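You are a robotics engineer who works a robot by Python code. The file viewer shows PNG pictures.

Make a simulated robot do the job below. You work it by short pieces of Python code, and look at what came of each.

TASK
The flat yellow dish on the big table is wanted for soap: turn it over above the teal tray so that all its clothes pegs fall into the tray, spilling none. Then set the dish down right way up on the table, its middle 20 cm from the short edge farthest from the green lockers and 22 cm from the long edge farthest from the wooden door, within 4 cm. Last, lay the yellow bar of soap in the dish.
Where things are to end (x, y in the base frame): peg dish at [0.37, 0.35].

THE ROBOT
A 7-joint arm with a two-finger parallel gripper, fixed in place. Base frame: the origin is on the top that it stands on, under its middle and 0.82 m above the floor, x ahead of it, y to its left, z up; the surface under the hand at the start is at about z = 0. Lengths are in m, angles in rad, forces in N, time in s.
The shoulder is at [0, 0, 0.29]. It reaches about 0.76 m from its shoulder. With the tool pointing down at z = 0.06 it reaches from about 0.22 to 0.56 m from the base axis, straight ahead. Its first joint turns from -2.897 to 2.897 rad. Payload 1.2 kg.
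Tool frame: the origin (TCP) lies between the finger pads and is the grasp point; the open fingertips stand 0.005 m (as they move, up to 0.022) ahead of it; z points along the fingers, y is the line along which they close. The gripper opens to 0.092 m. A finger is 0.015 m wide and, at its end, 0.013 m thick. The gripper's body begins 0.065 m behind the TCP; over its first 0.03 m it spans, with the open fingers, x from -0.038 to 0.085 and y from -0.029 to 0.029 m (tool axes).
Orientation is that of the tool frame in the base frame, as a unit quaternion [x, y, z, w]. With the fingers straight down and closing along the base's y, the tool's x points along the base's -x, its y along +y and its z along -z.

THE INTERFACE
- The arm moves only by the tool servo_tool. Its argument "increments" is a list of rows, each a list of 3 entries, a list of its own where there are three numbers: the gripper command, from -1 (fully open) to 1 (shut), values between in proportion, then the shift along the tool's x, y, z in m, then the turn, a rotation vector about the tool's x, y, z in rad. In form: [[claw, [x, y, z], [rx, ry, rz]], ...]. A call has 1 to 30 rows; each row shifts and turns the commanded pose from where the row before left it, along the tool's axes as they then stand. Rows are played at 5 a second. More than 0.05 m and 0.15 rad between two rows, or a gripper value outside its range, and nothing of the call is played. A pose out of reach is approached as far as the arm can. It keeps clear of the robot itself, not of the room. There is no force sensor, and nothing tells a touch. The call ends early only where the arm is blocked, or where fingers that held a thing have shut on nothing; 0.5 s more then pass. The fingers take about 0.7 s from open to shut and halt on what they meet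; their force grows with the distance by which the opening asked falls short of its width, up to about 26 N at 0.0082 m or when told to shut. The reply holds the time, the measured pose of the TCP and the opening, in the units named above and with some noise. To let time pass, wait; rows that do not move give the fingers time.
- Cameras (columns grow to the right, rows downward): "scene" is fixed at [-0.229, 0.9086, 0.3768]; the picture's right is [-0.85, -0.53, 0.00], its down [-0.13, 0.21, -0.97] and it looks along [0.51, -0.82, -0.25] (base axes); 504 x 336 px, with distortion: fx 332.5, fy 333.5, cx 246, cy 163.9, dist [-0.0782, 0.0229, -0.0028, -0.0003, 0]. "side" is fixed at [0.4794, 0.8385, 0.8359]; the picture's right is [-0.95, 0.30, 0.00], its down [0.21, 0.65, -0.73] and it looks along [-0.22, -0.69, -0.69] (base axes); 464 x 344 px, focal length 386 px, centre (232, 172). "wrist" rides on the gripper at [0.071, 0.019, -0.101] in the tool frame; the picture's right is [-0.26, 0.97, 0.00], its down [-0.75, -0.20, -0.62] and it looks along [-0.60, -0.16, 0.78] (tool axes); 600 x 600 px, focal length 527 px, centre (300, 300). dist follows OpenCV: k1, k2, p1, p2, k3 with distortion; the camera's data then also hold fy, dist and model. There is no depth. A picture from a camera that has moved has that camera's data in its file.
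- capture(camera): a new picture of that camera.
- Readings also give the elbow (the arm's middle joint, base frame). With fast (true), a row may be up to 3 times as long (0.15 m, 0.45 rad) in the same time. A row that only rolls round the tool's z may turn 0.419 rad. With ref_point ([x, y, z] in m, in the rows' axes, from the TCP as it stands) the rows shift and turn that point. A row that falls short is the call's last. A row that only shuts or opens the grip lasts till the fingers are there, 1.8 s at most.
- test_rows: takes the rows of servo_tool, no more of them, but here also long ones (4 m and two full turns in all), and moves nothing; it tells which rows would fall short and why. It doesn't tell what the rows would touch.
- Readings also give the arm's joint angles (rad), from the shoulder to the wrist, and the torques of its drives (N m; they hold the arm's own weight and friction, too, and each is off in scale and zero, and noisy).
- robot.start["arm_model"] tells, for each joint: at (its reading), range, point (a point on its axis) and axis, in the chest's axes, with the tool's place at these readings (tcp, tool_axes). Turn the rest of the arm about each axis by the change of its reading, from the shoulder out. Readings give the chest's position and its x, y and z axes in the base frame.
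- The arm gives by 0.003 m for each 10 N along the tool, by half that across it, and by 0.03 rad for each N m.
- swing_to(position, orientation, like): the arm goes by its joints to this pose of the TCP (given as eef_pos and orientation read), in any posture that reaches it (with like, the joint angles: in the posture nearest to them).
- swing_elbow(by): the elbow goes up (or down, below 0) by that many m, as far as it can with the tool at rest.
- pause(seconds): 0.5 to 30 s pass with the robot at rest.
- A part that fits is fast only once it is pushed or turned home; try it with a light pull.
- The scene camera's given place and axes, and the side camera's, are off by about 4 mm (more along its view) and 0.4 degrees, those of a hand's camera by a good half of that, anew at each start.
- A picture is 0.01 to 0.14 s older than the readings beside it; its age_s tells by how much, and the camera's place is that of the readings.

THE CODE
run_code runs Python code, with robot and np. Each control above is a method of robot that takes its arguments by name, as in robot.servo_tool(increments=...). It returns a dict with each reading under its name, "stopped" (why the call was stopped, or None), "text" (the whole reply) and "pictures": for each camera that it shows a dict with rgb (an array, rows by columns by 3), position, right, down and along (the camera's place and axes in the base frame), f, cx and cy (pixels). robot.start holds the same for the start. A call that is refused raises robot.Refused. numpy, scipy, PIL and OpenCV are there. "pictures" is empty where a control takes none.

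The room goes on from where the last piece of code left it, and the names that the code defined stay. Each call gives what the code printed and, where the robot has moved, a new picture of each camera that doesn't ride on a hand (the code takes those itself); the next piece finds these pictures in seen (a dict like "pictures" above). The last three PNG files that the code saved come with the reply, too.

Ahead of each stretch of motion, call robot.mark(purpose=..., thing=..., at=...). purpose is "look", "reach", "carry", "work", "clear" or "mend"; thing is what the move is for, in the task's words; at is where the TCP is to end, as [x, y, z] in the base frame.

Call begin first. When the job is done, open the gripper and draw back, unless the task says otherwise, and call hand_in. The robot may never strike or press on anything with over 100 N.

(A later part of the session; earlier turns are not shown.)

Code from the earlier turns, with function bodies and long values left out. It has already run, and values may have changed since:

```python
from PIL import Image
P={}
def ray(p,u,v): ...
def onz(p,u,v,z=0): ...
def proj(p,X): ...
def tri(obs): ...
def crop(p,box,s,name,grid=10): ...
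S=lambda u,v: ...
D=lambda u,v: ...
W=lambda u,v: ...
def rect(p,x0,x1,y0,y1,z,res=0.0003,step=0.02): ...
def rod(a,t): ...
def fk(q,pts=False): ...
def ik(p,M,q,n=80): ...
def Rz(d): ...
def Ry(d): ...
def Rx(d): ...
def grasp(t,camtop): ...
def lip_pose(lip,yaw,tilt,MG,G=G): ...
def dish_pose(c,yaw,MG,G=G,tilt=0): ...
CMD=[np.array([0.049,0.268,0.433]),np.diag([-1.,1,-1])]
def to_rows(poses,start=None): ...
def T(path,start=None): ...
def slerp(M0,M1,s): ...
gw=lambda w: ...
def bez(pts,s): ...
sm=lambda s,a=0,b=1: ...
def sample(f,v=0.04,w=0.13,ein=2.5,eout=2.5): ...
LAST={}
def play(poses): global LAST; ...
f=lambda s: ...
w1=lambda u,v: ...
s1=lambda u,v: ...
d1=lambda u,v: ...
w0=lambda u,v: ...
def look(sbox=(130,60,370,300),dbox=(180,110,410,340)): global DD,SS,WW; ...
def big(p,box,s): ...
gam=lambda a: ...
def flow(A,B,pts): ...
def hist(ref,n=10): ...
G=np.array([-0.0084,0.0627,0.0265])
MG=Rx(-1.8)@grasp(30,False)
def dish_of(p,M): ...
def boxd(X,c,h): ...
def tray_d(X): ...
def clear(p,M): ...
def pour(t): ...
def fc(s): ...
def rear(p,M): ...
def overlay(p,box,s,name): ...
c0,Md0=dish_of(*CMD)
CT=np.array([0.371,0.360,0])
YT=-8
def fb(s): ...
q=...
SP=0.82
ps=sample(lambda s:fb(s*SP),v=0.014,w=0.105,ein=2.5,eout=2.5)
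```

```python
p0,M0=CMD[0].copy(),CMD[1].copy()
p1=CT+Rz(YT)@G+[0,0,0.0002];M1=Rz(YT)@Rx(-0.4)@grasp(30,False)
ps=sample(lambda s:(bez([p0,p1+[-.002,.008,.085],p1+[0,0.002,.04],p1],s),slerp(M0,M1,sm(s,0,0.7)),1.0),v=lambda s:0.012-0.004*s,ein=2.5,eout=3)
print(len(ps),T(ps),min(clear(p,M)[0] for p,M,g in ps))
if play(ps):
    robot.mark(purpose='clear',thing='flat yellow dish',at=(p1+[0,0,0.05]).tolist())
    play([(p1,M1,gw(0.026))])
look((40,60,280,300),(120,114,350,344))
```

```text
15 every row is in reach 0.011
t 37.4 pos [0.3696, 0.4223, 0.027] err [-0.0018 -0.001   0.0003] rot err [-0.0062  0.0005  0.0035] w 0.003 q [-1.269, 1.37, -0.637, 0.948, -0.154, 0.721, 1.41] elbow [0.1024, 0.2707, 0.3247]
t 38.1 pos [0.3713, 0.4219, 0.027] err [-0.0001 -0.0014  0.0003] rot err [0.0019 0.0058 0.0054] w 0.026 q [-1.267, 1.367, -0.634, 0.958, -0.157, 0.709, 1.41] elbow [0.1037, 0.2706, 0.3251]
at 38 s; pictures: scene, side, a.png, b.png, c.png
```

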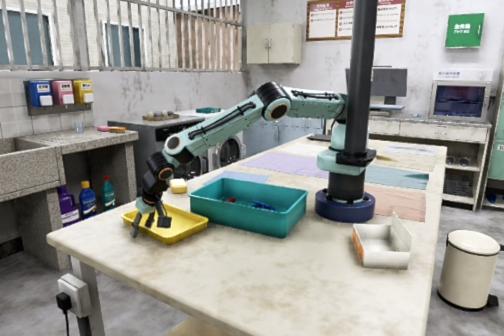

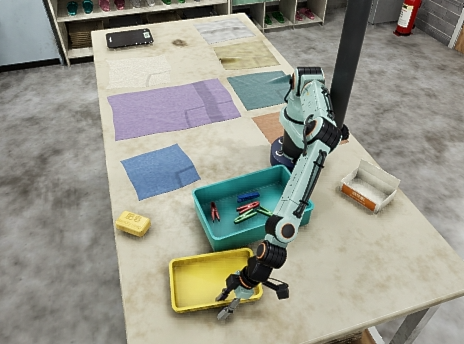

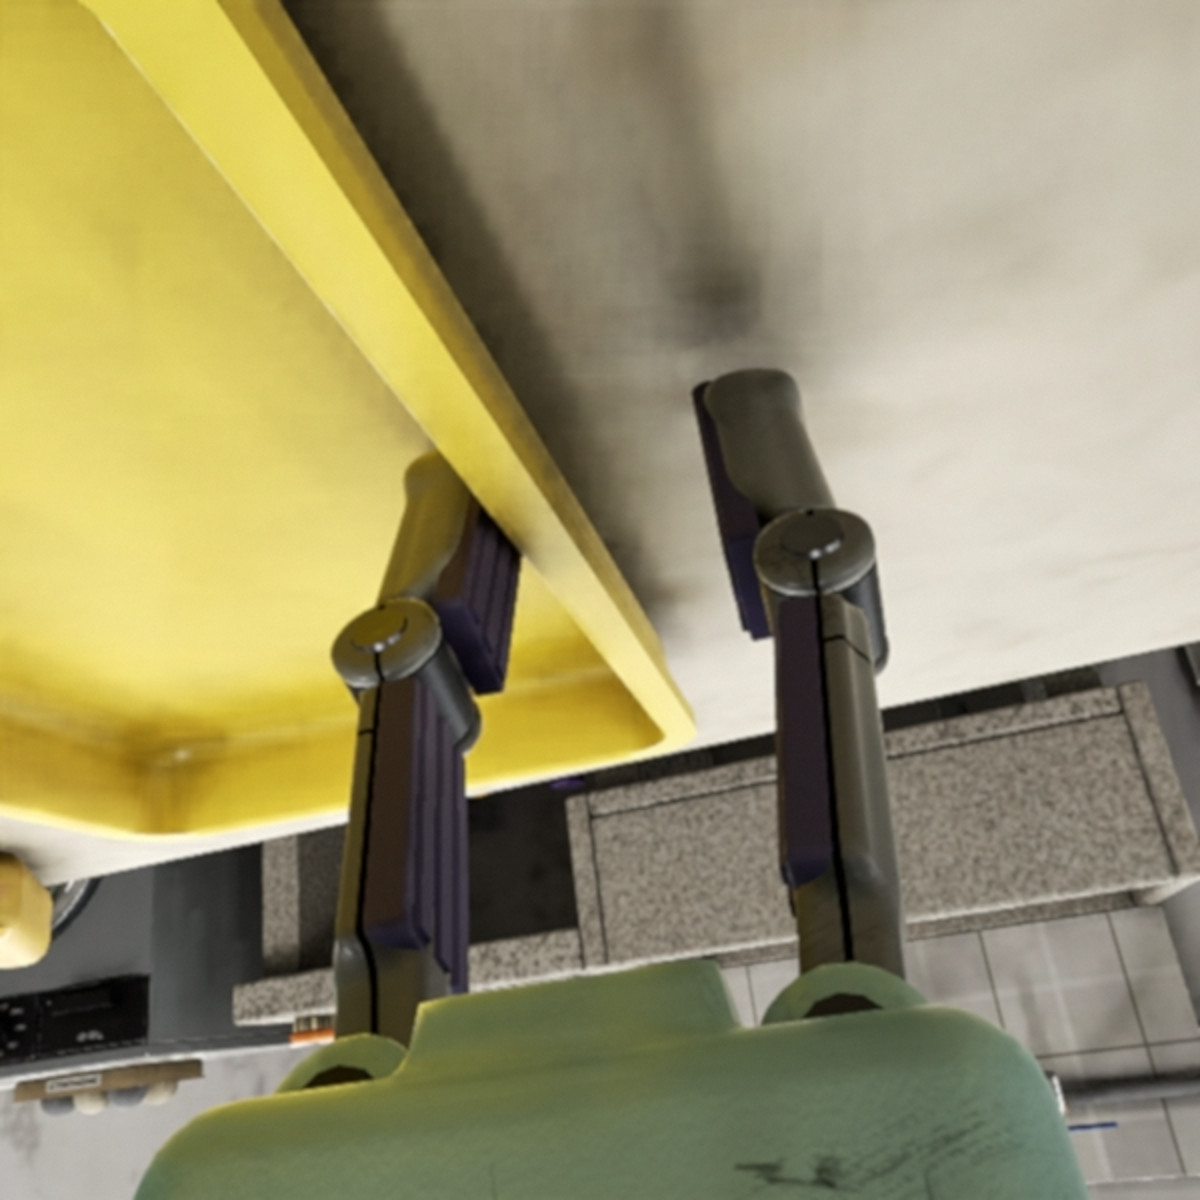

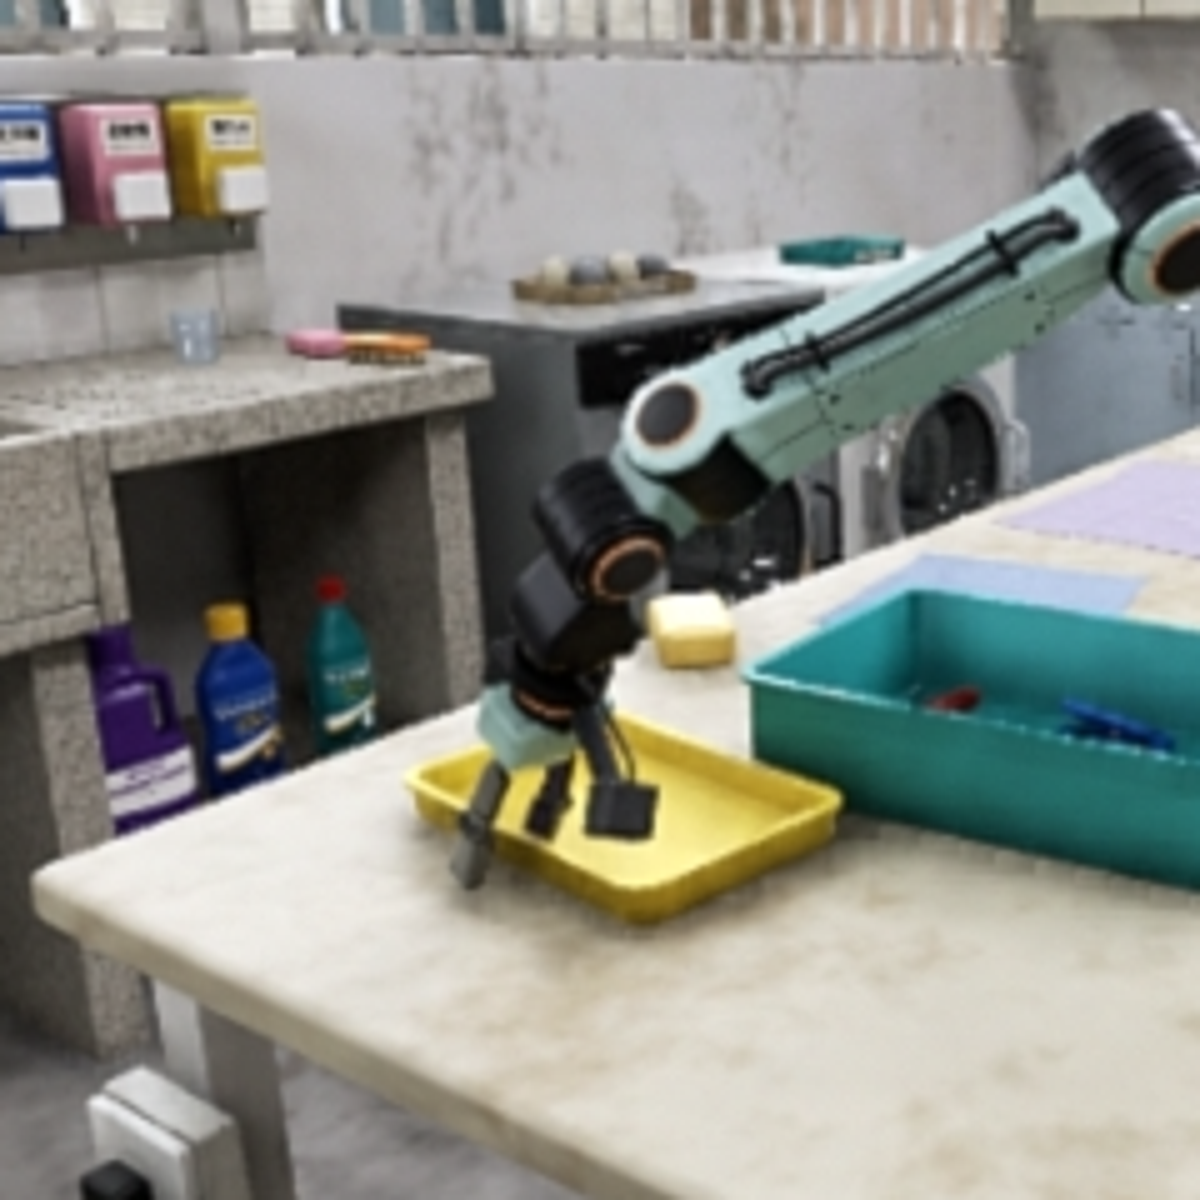

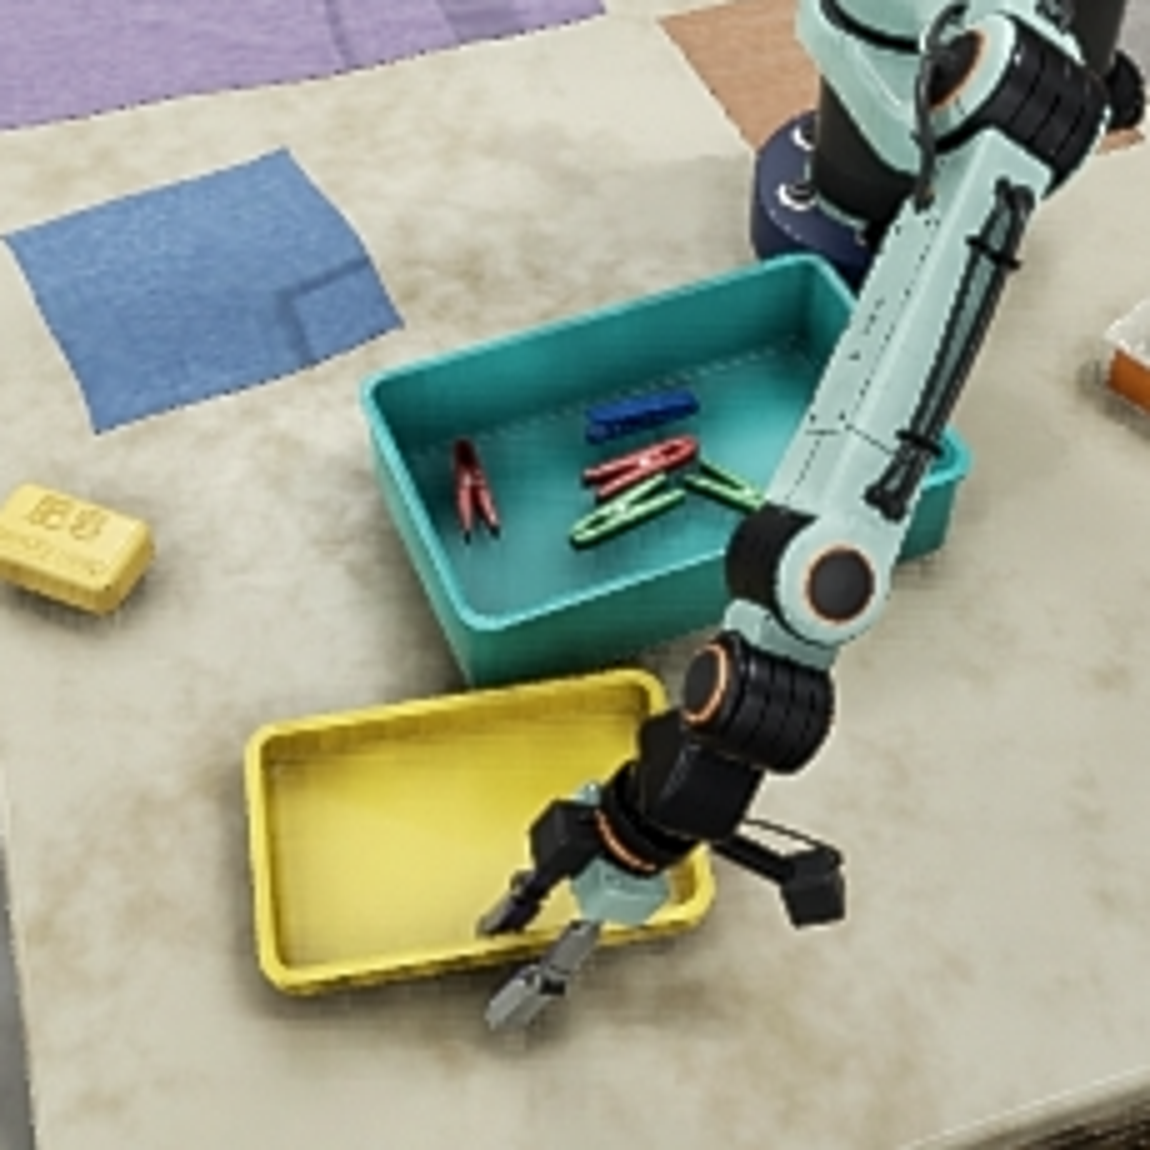

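```python
p0,M0=CMD[0].copy(),CMD[1].copy()
SO=np.array([0.530,0.122,0.024]);SY=-38;MS=Rz(SY)@grasp(12,False)
p1=SO-0.055*MS[:,2]
f=lambda s:(bez([p0,p0+[-.01,-.002,.11],[.44,.27,.14],p1+[-.02,.02,.05],p1],s),slerp(M0,MS,sm(s,0.15,0.95)),gw(0.026+(0.08-0.026)*sm(s,0.25,0.8)))
ps=sample(f,v=lambda s:0.022+0.02*sm(s,0.08,0.3),w=0.12,ein=2,eout=3)
print(len(ps),T(ps+[(SO,MS)]))
robot.mark(purpose='reach',thing='yellow bar of soap',at=SO.tolist())
play(ps)
look((60,60,300,300),(90,114,320,344))
Image.fromarray(np.hstack([rect(c,0.46,0.60,0.05,0.2,0.03,0.00025,0.01) for c in (WW,P['wrist'],P['side'])])).save('b.png')
```

```text
14 every row is in reach
t 41.5 pos [0.5213, 0.1277, 0.0768] err [ 0.0003 -0.0013 -0.001 ] rot err [-0.     -0.0004 -0.0006] w 0.0795 q [-0.501, 1.162, -0.527, 1.023, -0.463, 0.827, 1.34] elbow [0.25, 0.1184, 0.3783]
at 42 s; pictures: scene, side, a.png, c.png, b.png
```

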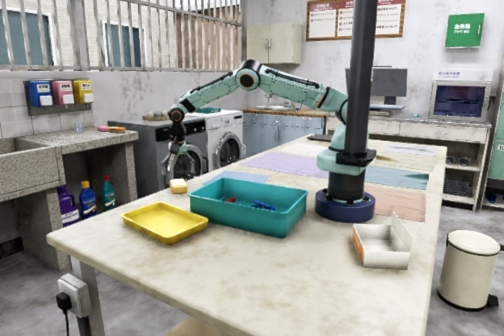

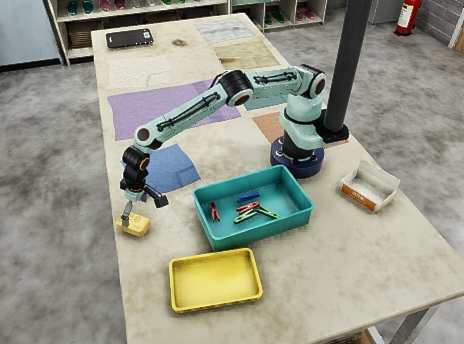

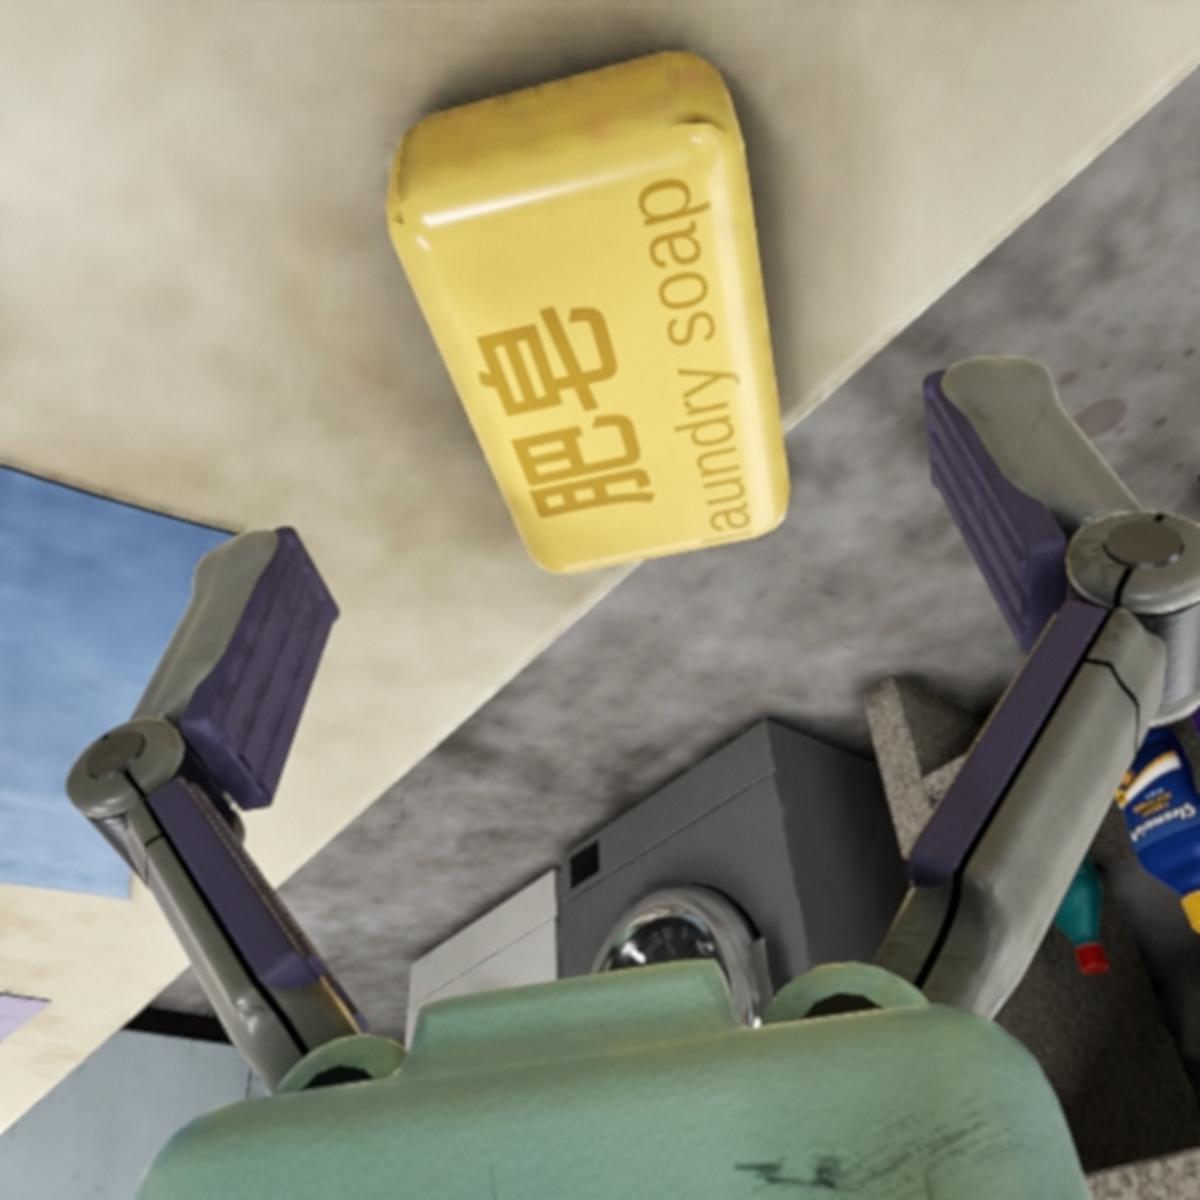

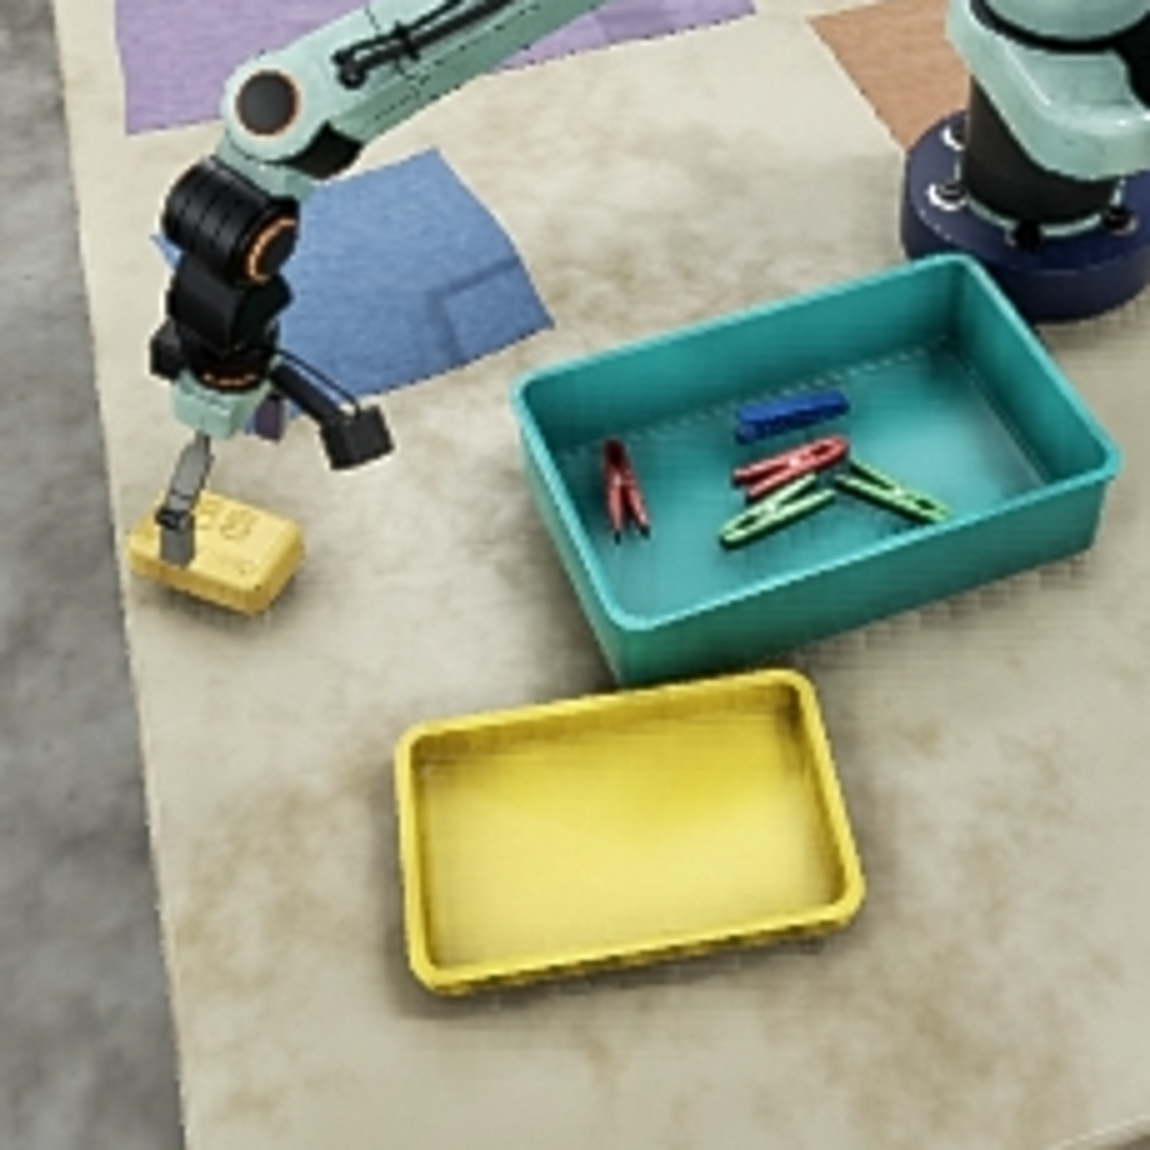

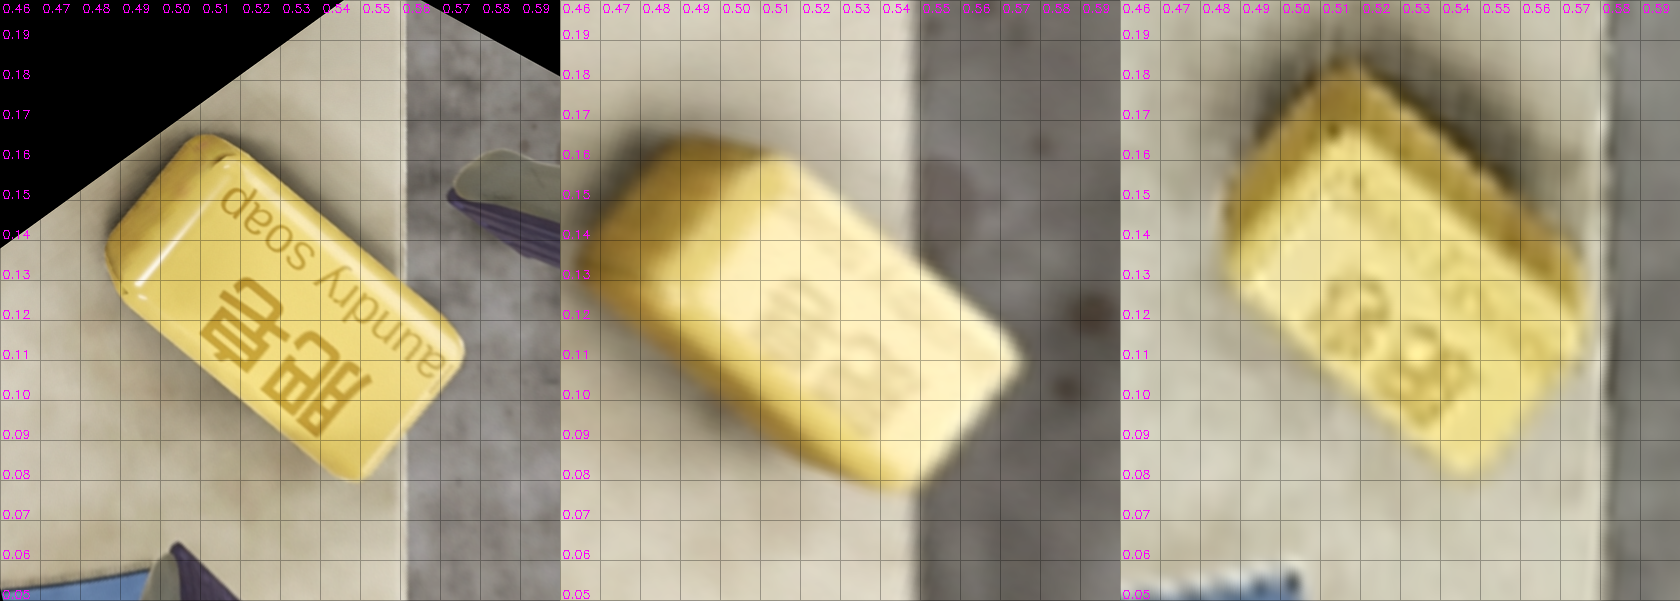

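```python
dc=np.array([onz(DD,90+u/5,114+v/5,0.025) for u,v in [(392,725),(806,663),(870,912),(412,992)]]);print('dish',dc.mean(0),np.degrees(np.arctan2(*((dc[0]-dc[1]+dc[3]-dc[2])[1::-1]))))
p0,M0=CMD[0].copy(),CMD[1].copy()
SO=np.array([0.532,0.123,0.025]);SY=-40;MS=Rz(SY)@grasp(12,False)
ps=sample(lambda s:(p0+(SO-p0)*s,slerp(M0,MS,sm(s,0,0.6)),gw(0.08-0.008*s)),v=0.018,ein=2,eout=3)
print(T(ps));play(ps+[(SO,MS,1.0)])
look((60,60,300,300),(90,114,320,344))
```

```text
dish [0.3678 0.352  0.025 ] -7.3071159081343895
every row is in reach
t 44.1 pos [0.5313, 0.1225, 0.0261] err [-0.0007 -0.0005  0.0011] rot err [ 0.0029 -0.0028 -0.0016] w 0.052 q [-0.447, 1.307, -0.476, 0.901, -0.41, 0.805, 1.358] elbow [0.2628, 0.1108, 0.3391]
at 44 s; pictures: scene, side, a.png, b.png, c.png
```

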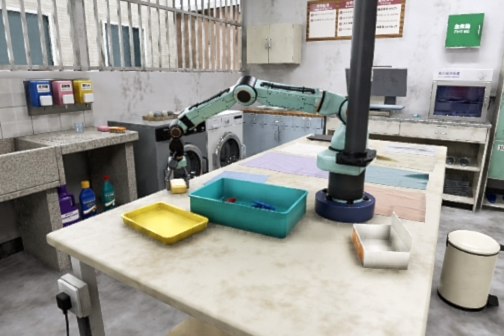

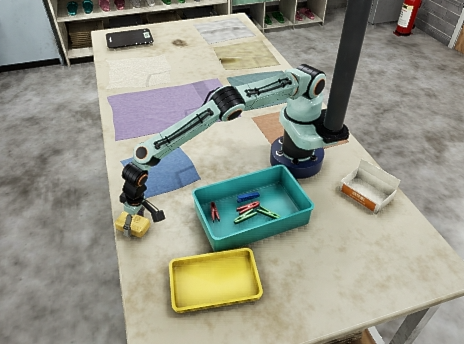

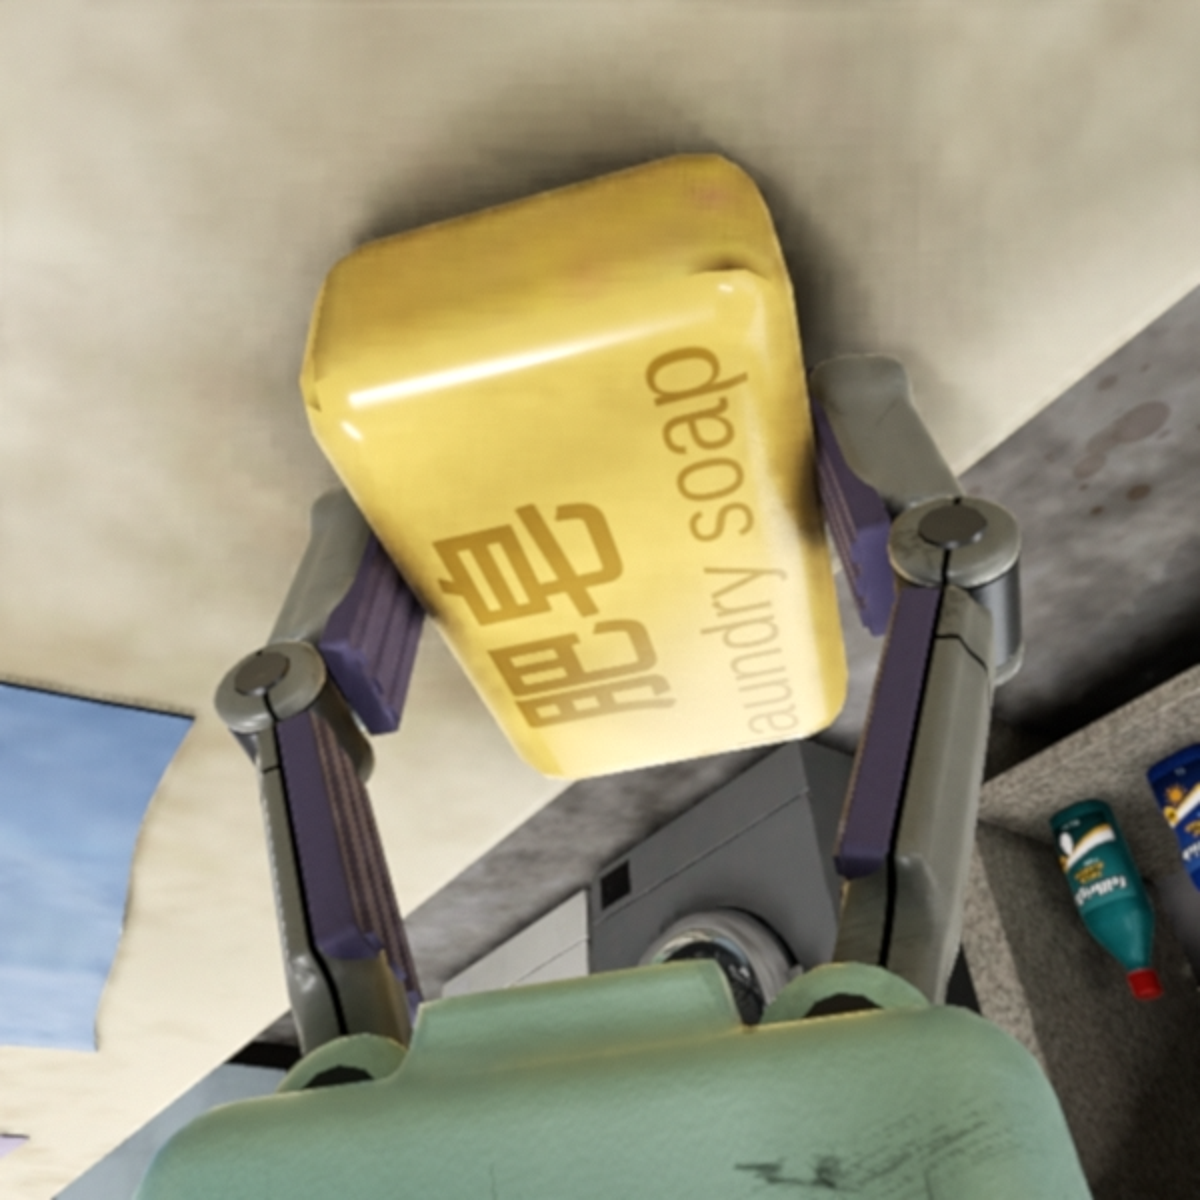

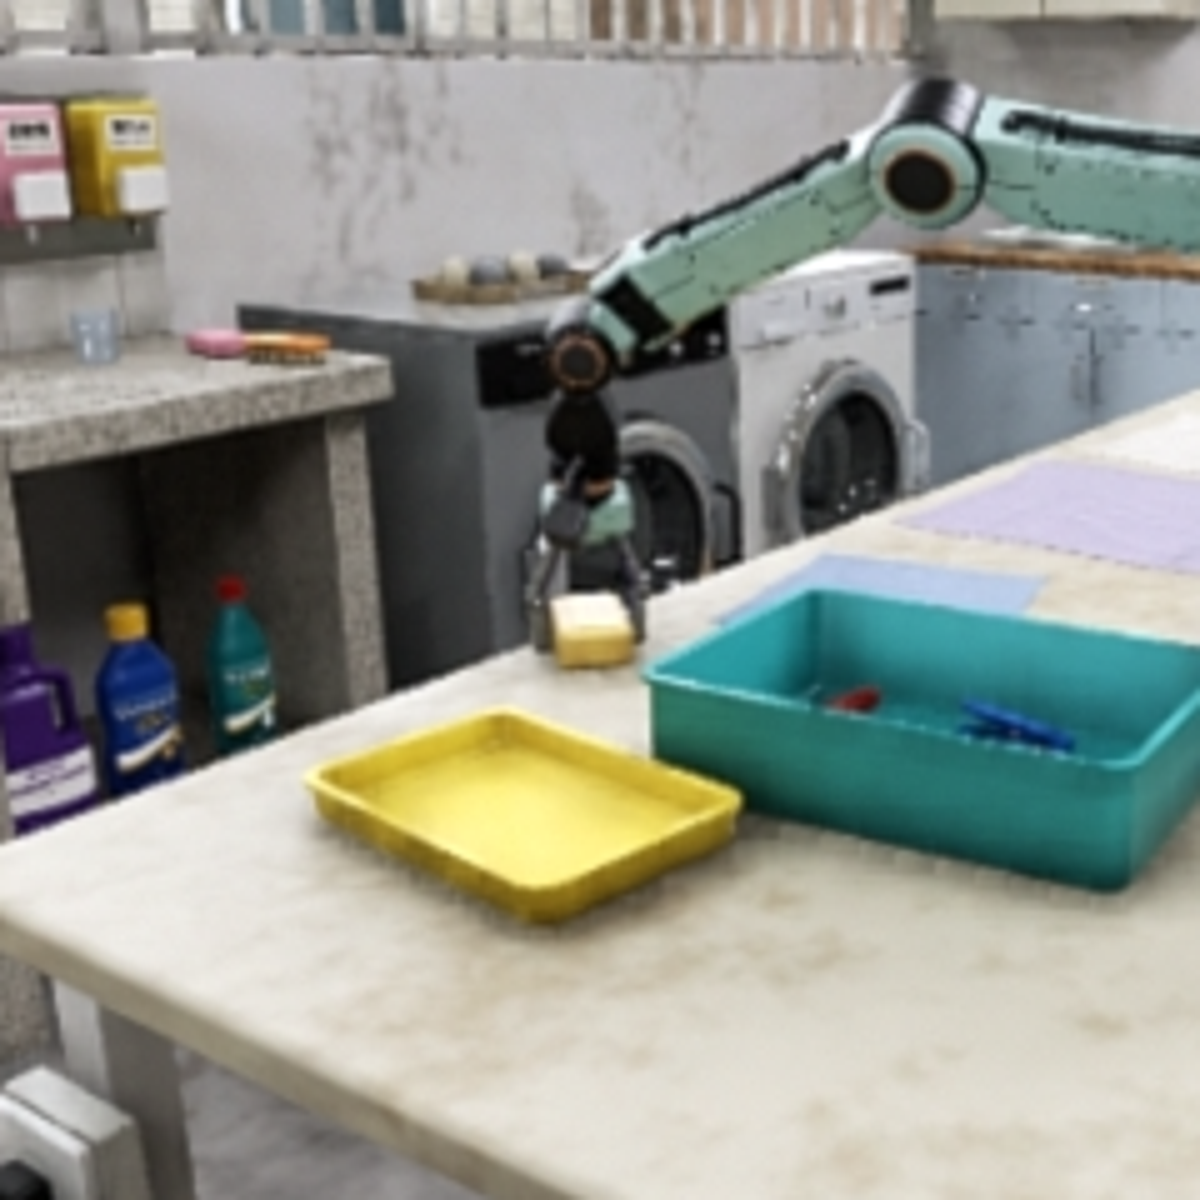

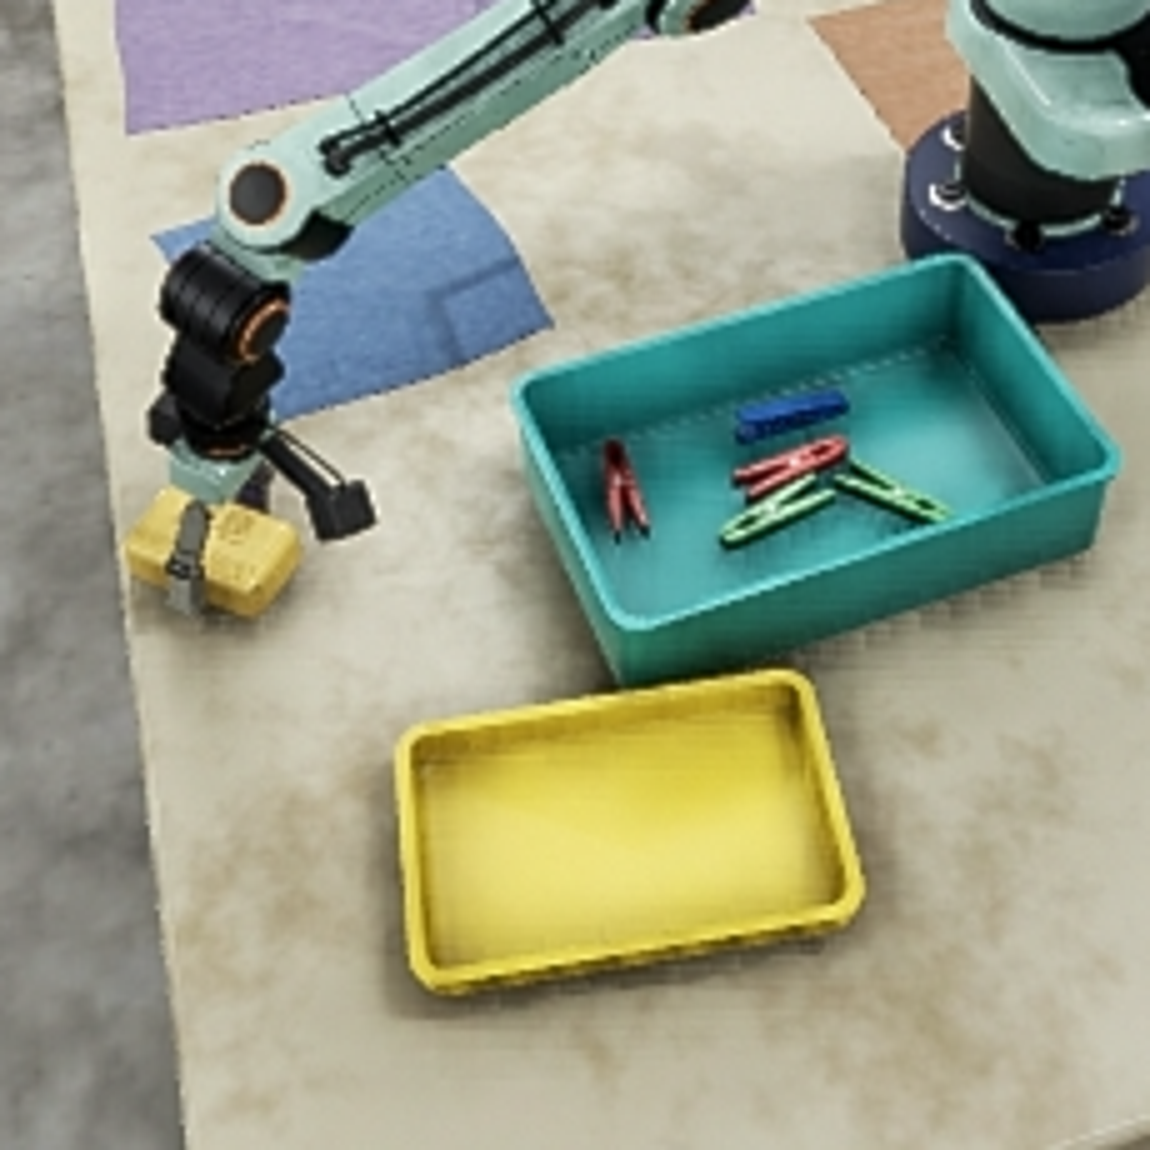

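```python
p0,M0=CMD[0].copy(),CMD[1].copy()
p1=np.array([0.369,0.352,0.0283]);M1=Rz(-7.5)@grasp(12,False)
def boxpts(lo,hi): return np.array(np.meshgrid(*[np.linspace(a,b,7) for a,b in zip(lo,hi)])).reshape(3,-1).T
HP=np.vstack([boxpts([-.045,-.027,-.012],[.045,.027,.033]),boxpts([-.011,-.052,-.065],[.011,.052,.022]),boxpts([-.038,-.03,-.13],[.105,.045,-.065])])
f=lambda s:(bez([p0,p0+[-.003,.004,.08],[.50,.29,.13],p1+[.015,.008,.10],p1+[0,0,.04],p1],s),slerp(M0,M1,sm(s,0.1,0.8)),1.0)
ps=sample(f,v=lambda s:0.014+0.016*sm(s,0.05,0.3)-0.018*sm(s,0.65,0.95),w=0.1,ein=2.5,eout=3)
cl=[round(tray_d(p+HP@M.T),3) for p,M,g in ps];t=T(ps)
print(len(ps),t,min(cl));print(np.array([p for p,M,g in ps]))
if t.startswith('every') and min(cl)>0.012:
    robot.mark(purpose='carry',thing='yellow bar of soap',at=p1.tolist())
    if play(ps):
        robot.mark(purpose='clear',thing='yellow bar of soap',at=(p1+[0,0,0.1]).tolist())
        play([(p1,M1,gw(0.07))])
    look((60,60,300,300),(110,114,340,344))
```

```text
20 every row is in reach 0.02
[[0.5319 0.1232 0.0277]
 [0.5314 0.1247 0.0356]
 [0.53   0.1295 0.0472]
 [0.5277 0.1374 0.0585]
 [0.5243 0.1485 0.0692]
 [0.519  0.1635 0.0798]
 [0.5113 0.1829 0.0898]
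 [0.5006 0.2062 0.0987]
 [0.4875 0.2309 0.1052]
 [0.4726 0.2551 0.1091]
 [0.4561 0.2786 0.1103]
 [0.4379 0.3007 0.1084]
 [0.4183 0.3209 0.1025]
 [0.3983 0.3376 0.0911]
 [0.3823 0.3478 0.0745]
 [0.3739 0.3513 0.0586]
 [0.3704 0.3521 0.0456]
 [0.3692 0.3521 0.036 ]
 [0.369  0.352  0.0302]
 [0.369  0.352  0.0283]]
t 48.4 pos [0.3695, 0.3514, 0.0292] err [ 0.0005 -0.0006  0.0009] rot err [ 0.004  -0.0017 -0.0035] w 0.052 q [-1.091, 1.19, -0.578, 1.223, -0.442, 0.62, 1.307] elbow [0.1438, 0.2409, 0.373]
t 49.2 pos [0.3695, 0.3505, 0.0272] err [ 0.0005 -0.0015 -0.0011] rot err [ 0.004  -0.0017 -0.0035] w 0.0704 q [-1.091, 1.194, -0.578, 1.227, -0.44, 0.613, 1.306] elbow [0.1438, 0.2409, 0.373]
at 49 s; pictures: scene, side, a.png, b.png, c.png
```

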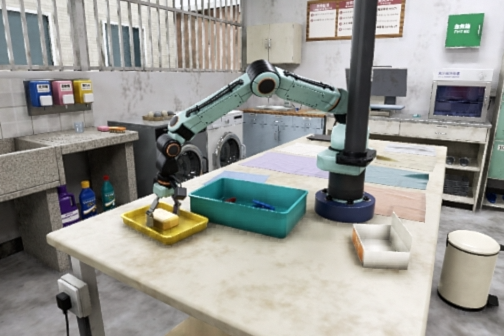

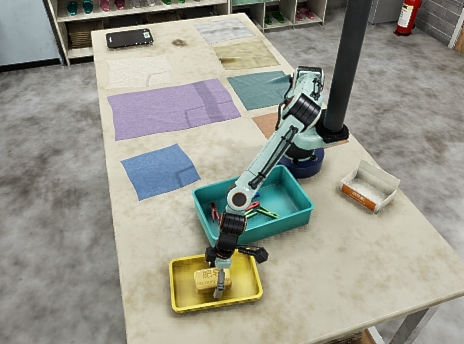

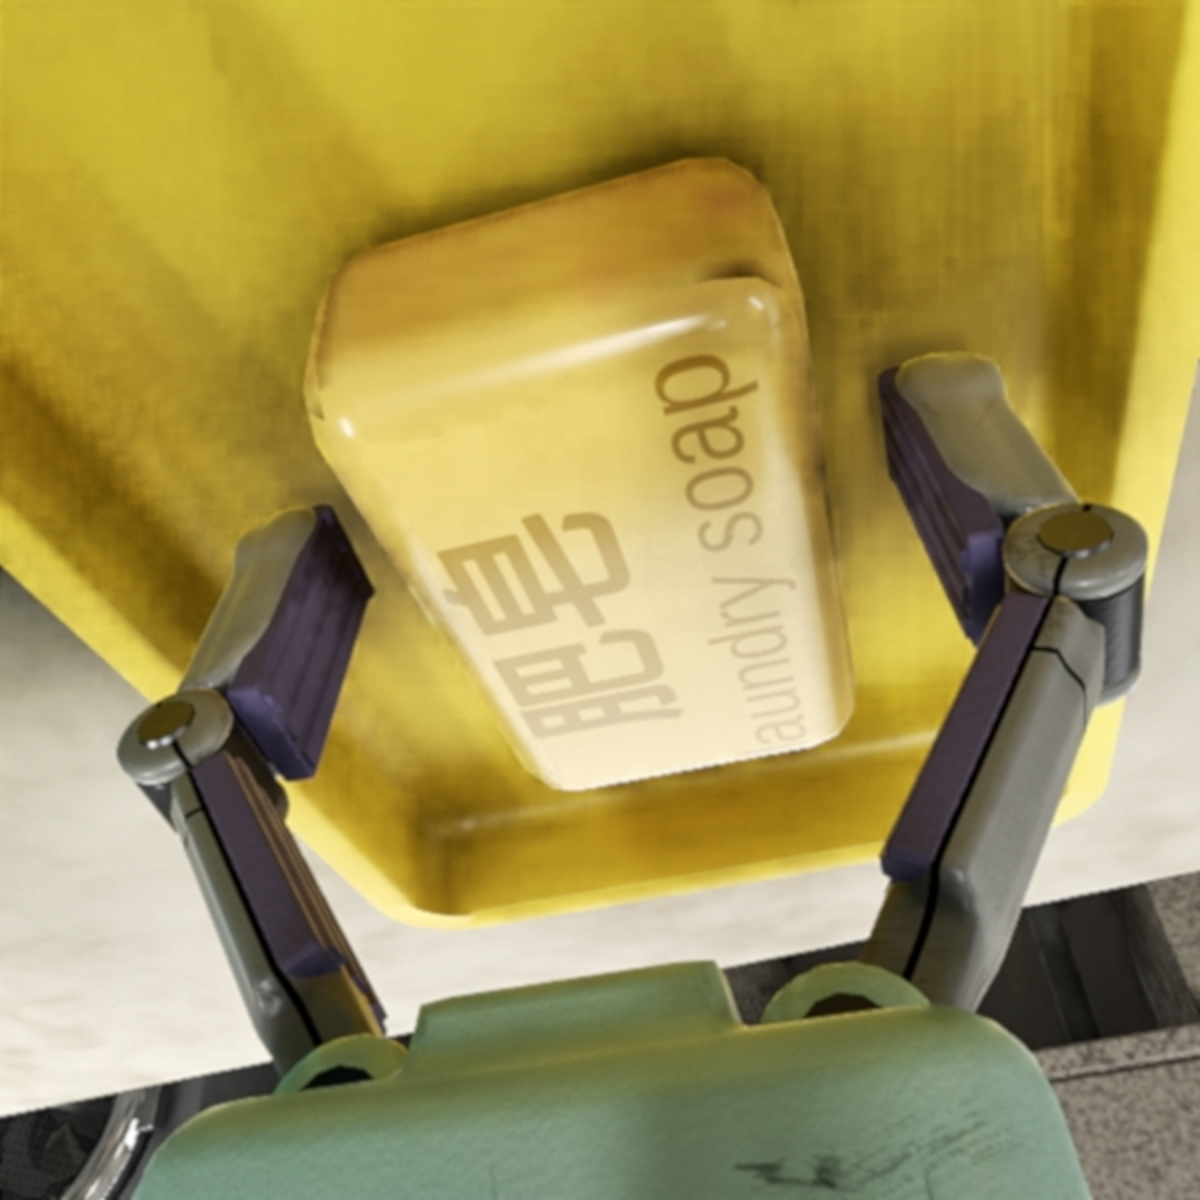

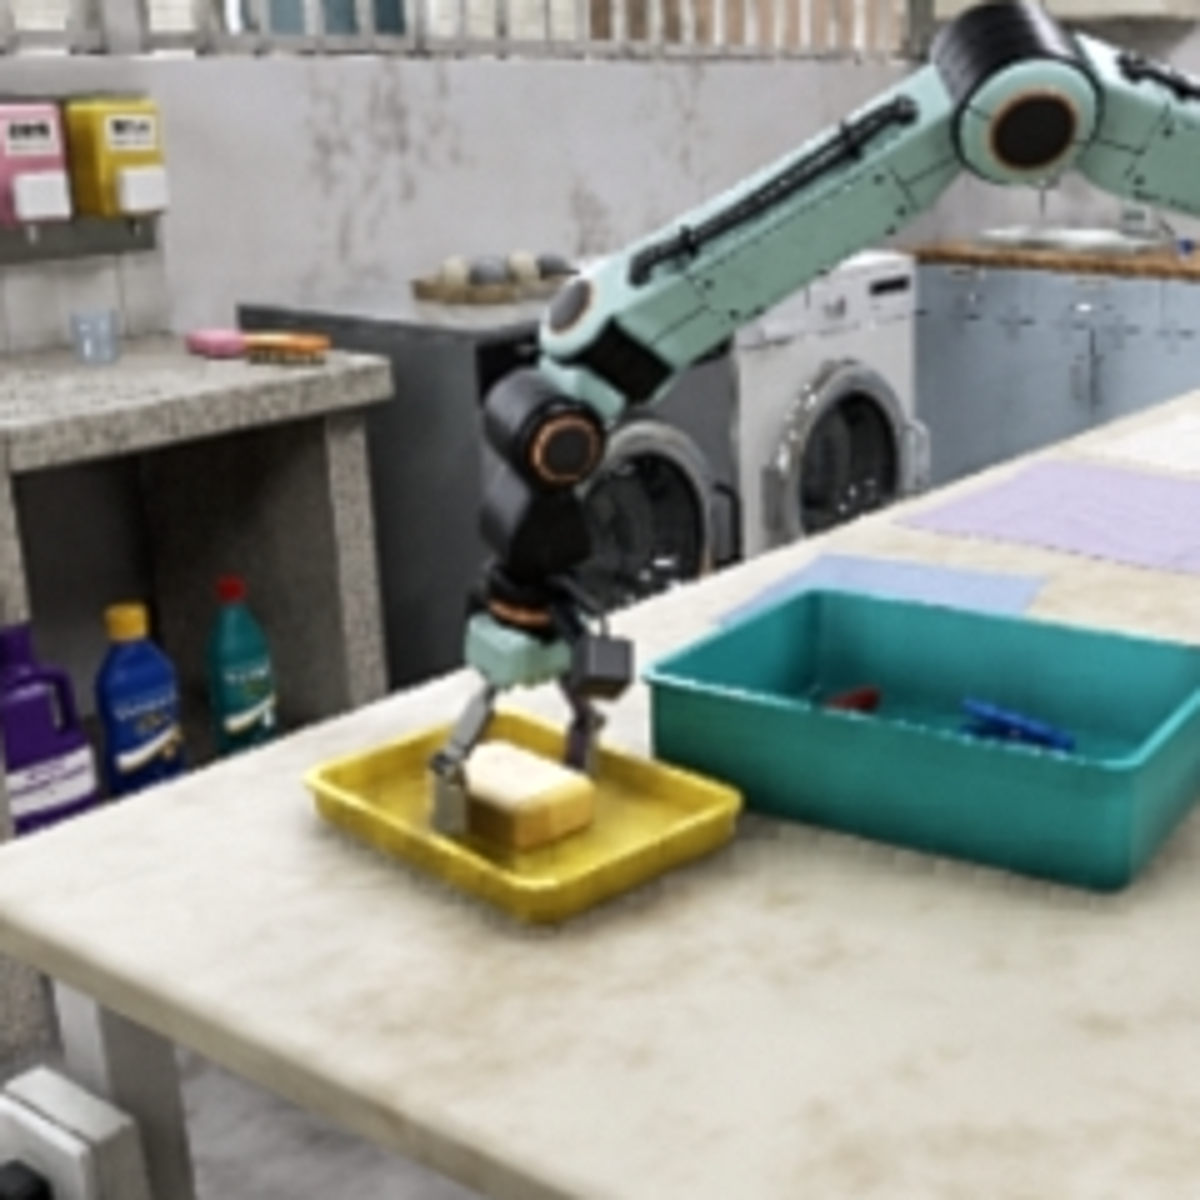

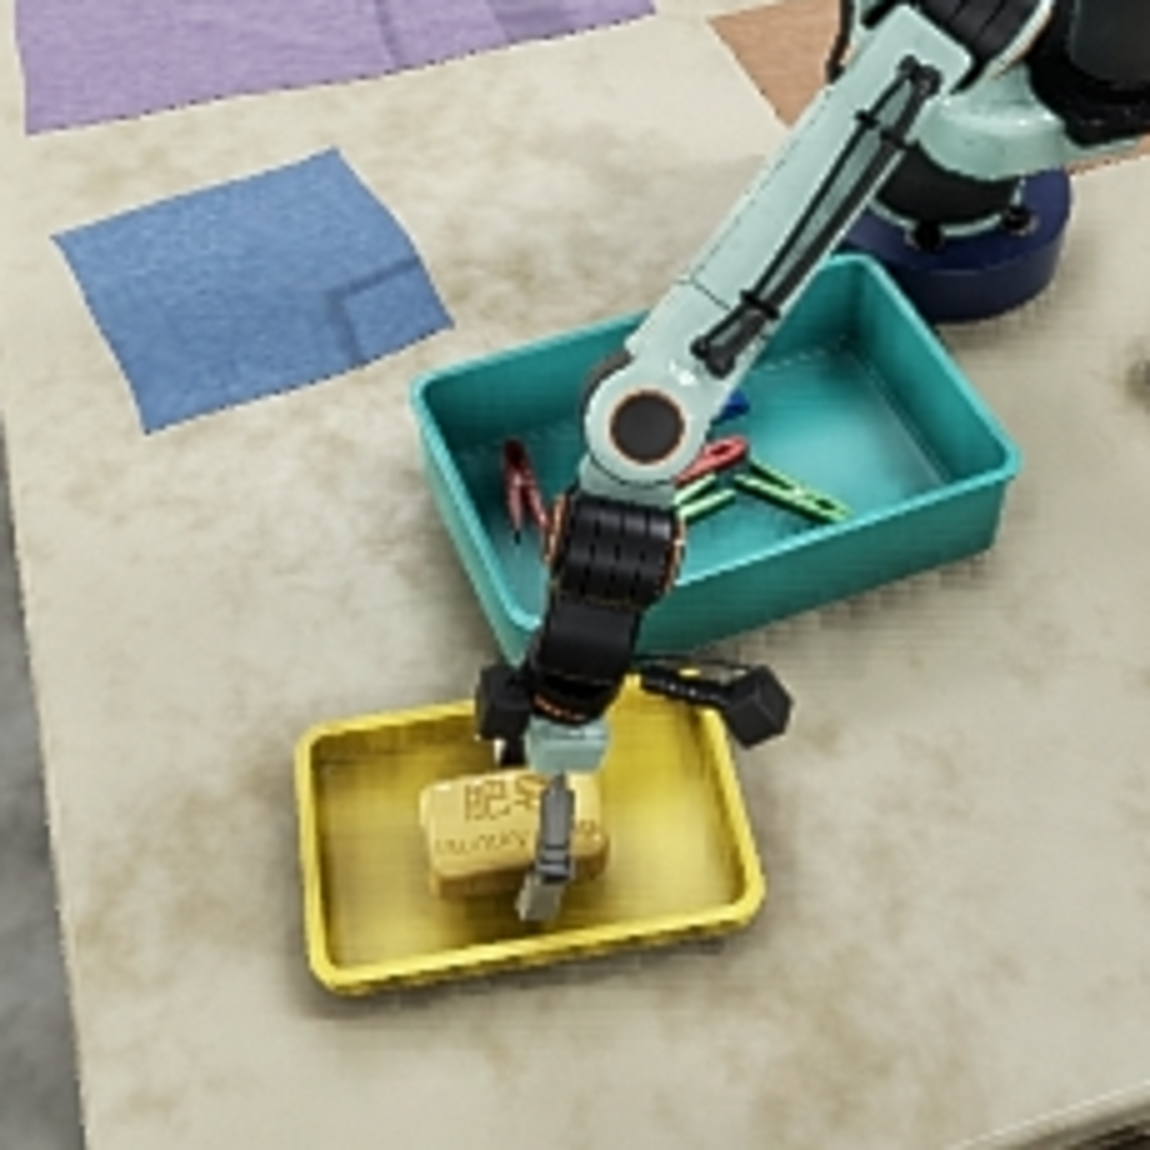

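```python
p0,M0=CMD[0].copy(),CMD[1].copy()
p1=np.array([0.15,0.235,0.26]);M1=Rz(-7.5)@grasp(-10,False)
f=lambda s:(bez([p0,p0+[-.005,0,.14],[.29,.32,.24],p1],s),slerp(M0,M1,sm(s,0.2,1)),gw(0.07+0.022*sm(s,0.2,0.6)))
ps=sample(f,v=lambda s:0.022+0.02*sm(s,0.08,0.3),w=0.1,ein=2,eout=3)
t=T(ps);print(len(ps),t,min(tray_d(p+HP@M.T) for p,M,g in ps))
if t.startswith('every'):
    robot.mark(purpose='clear',thing='yellow bar of soap and dish',at=p1.tolist())
    play(ps)
    look((90,60,330,300),(110,114,340,344))
    print('dish side',np.mean([onz(DD,110+u/5,114+v/5,0.025) for u,v in [(292,725),(706,663),(770,912),(312,992)]],0))
```

```text
13 every row is in reach 0.015594939721479595
t 52.3 pos [0.1492, 0.233, 0.2598] err [-0.0008 -0.002  -0.0002] rot err [0.0027 0.0019 0.0001] w 0.0903 q [-1.403, 0.098, -0.614, 2.077, -0.408, 1.056, 1.267] elbow [0.0258, 0.0451, 0.5784]
dish side [0.3678 0.352  0.025 ]
at 52 s; pictures: scene, side, a.png, b.png, c.png
```

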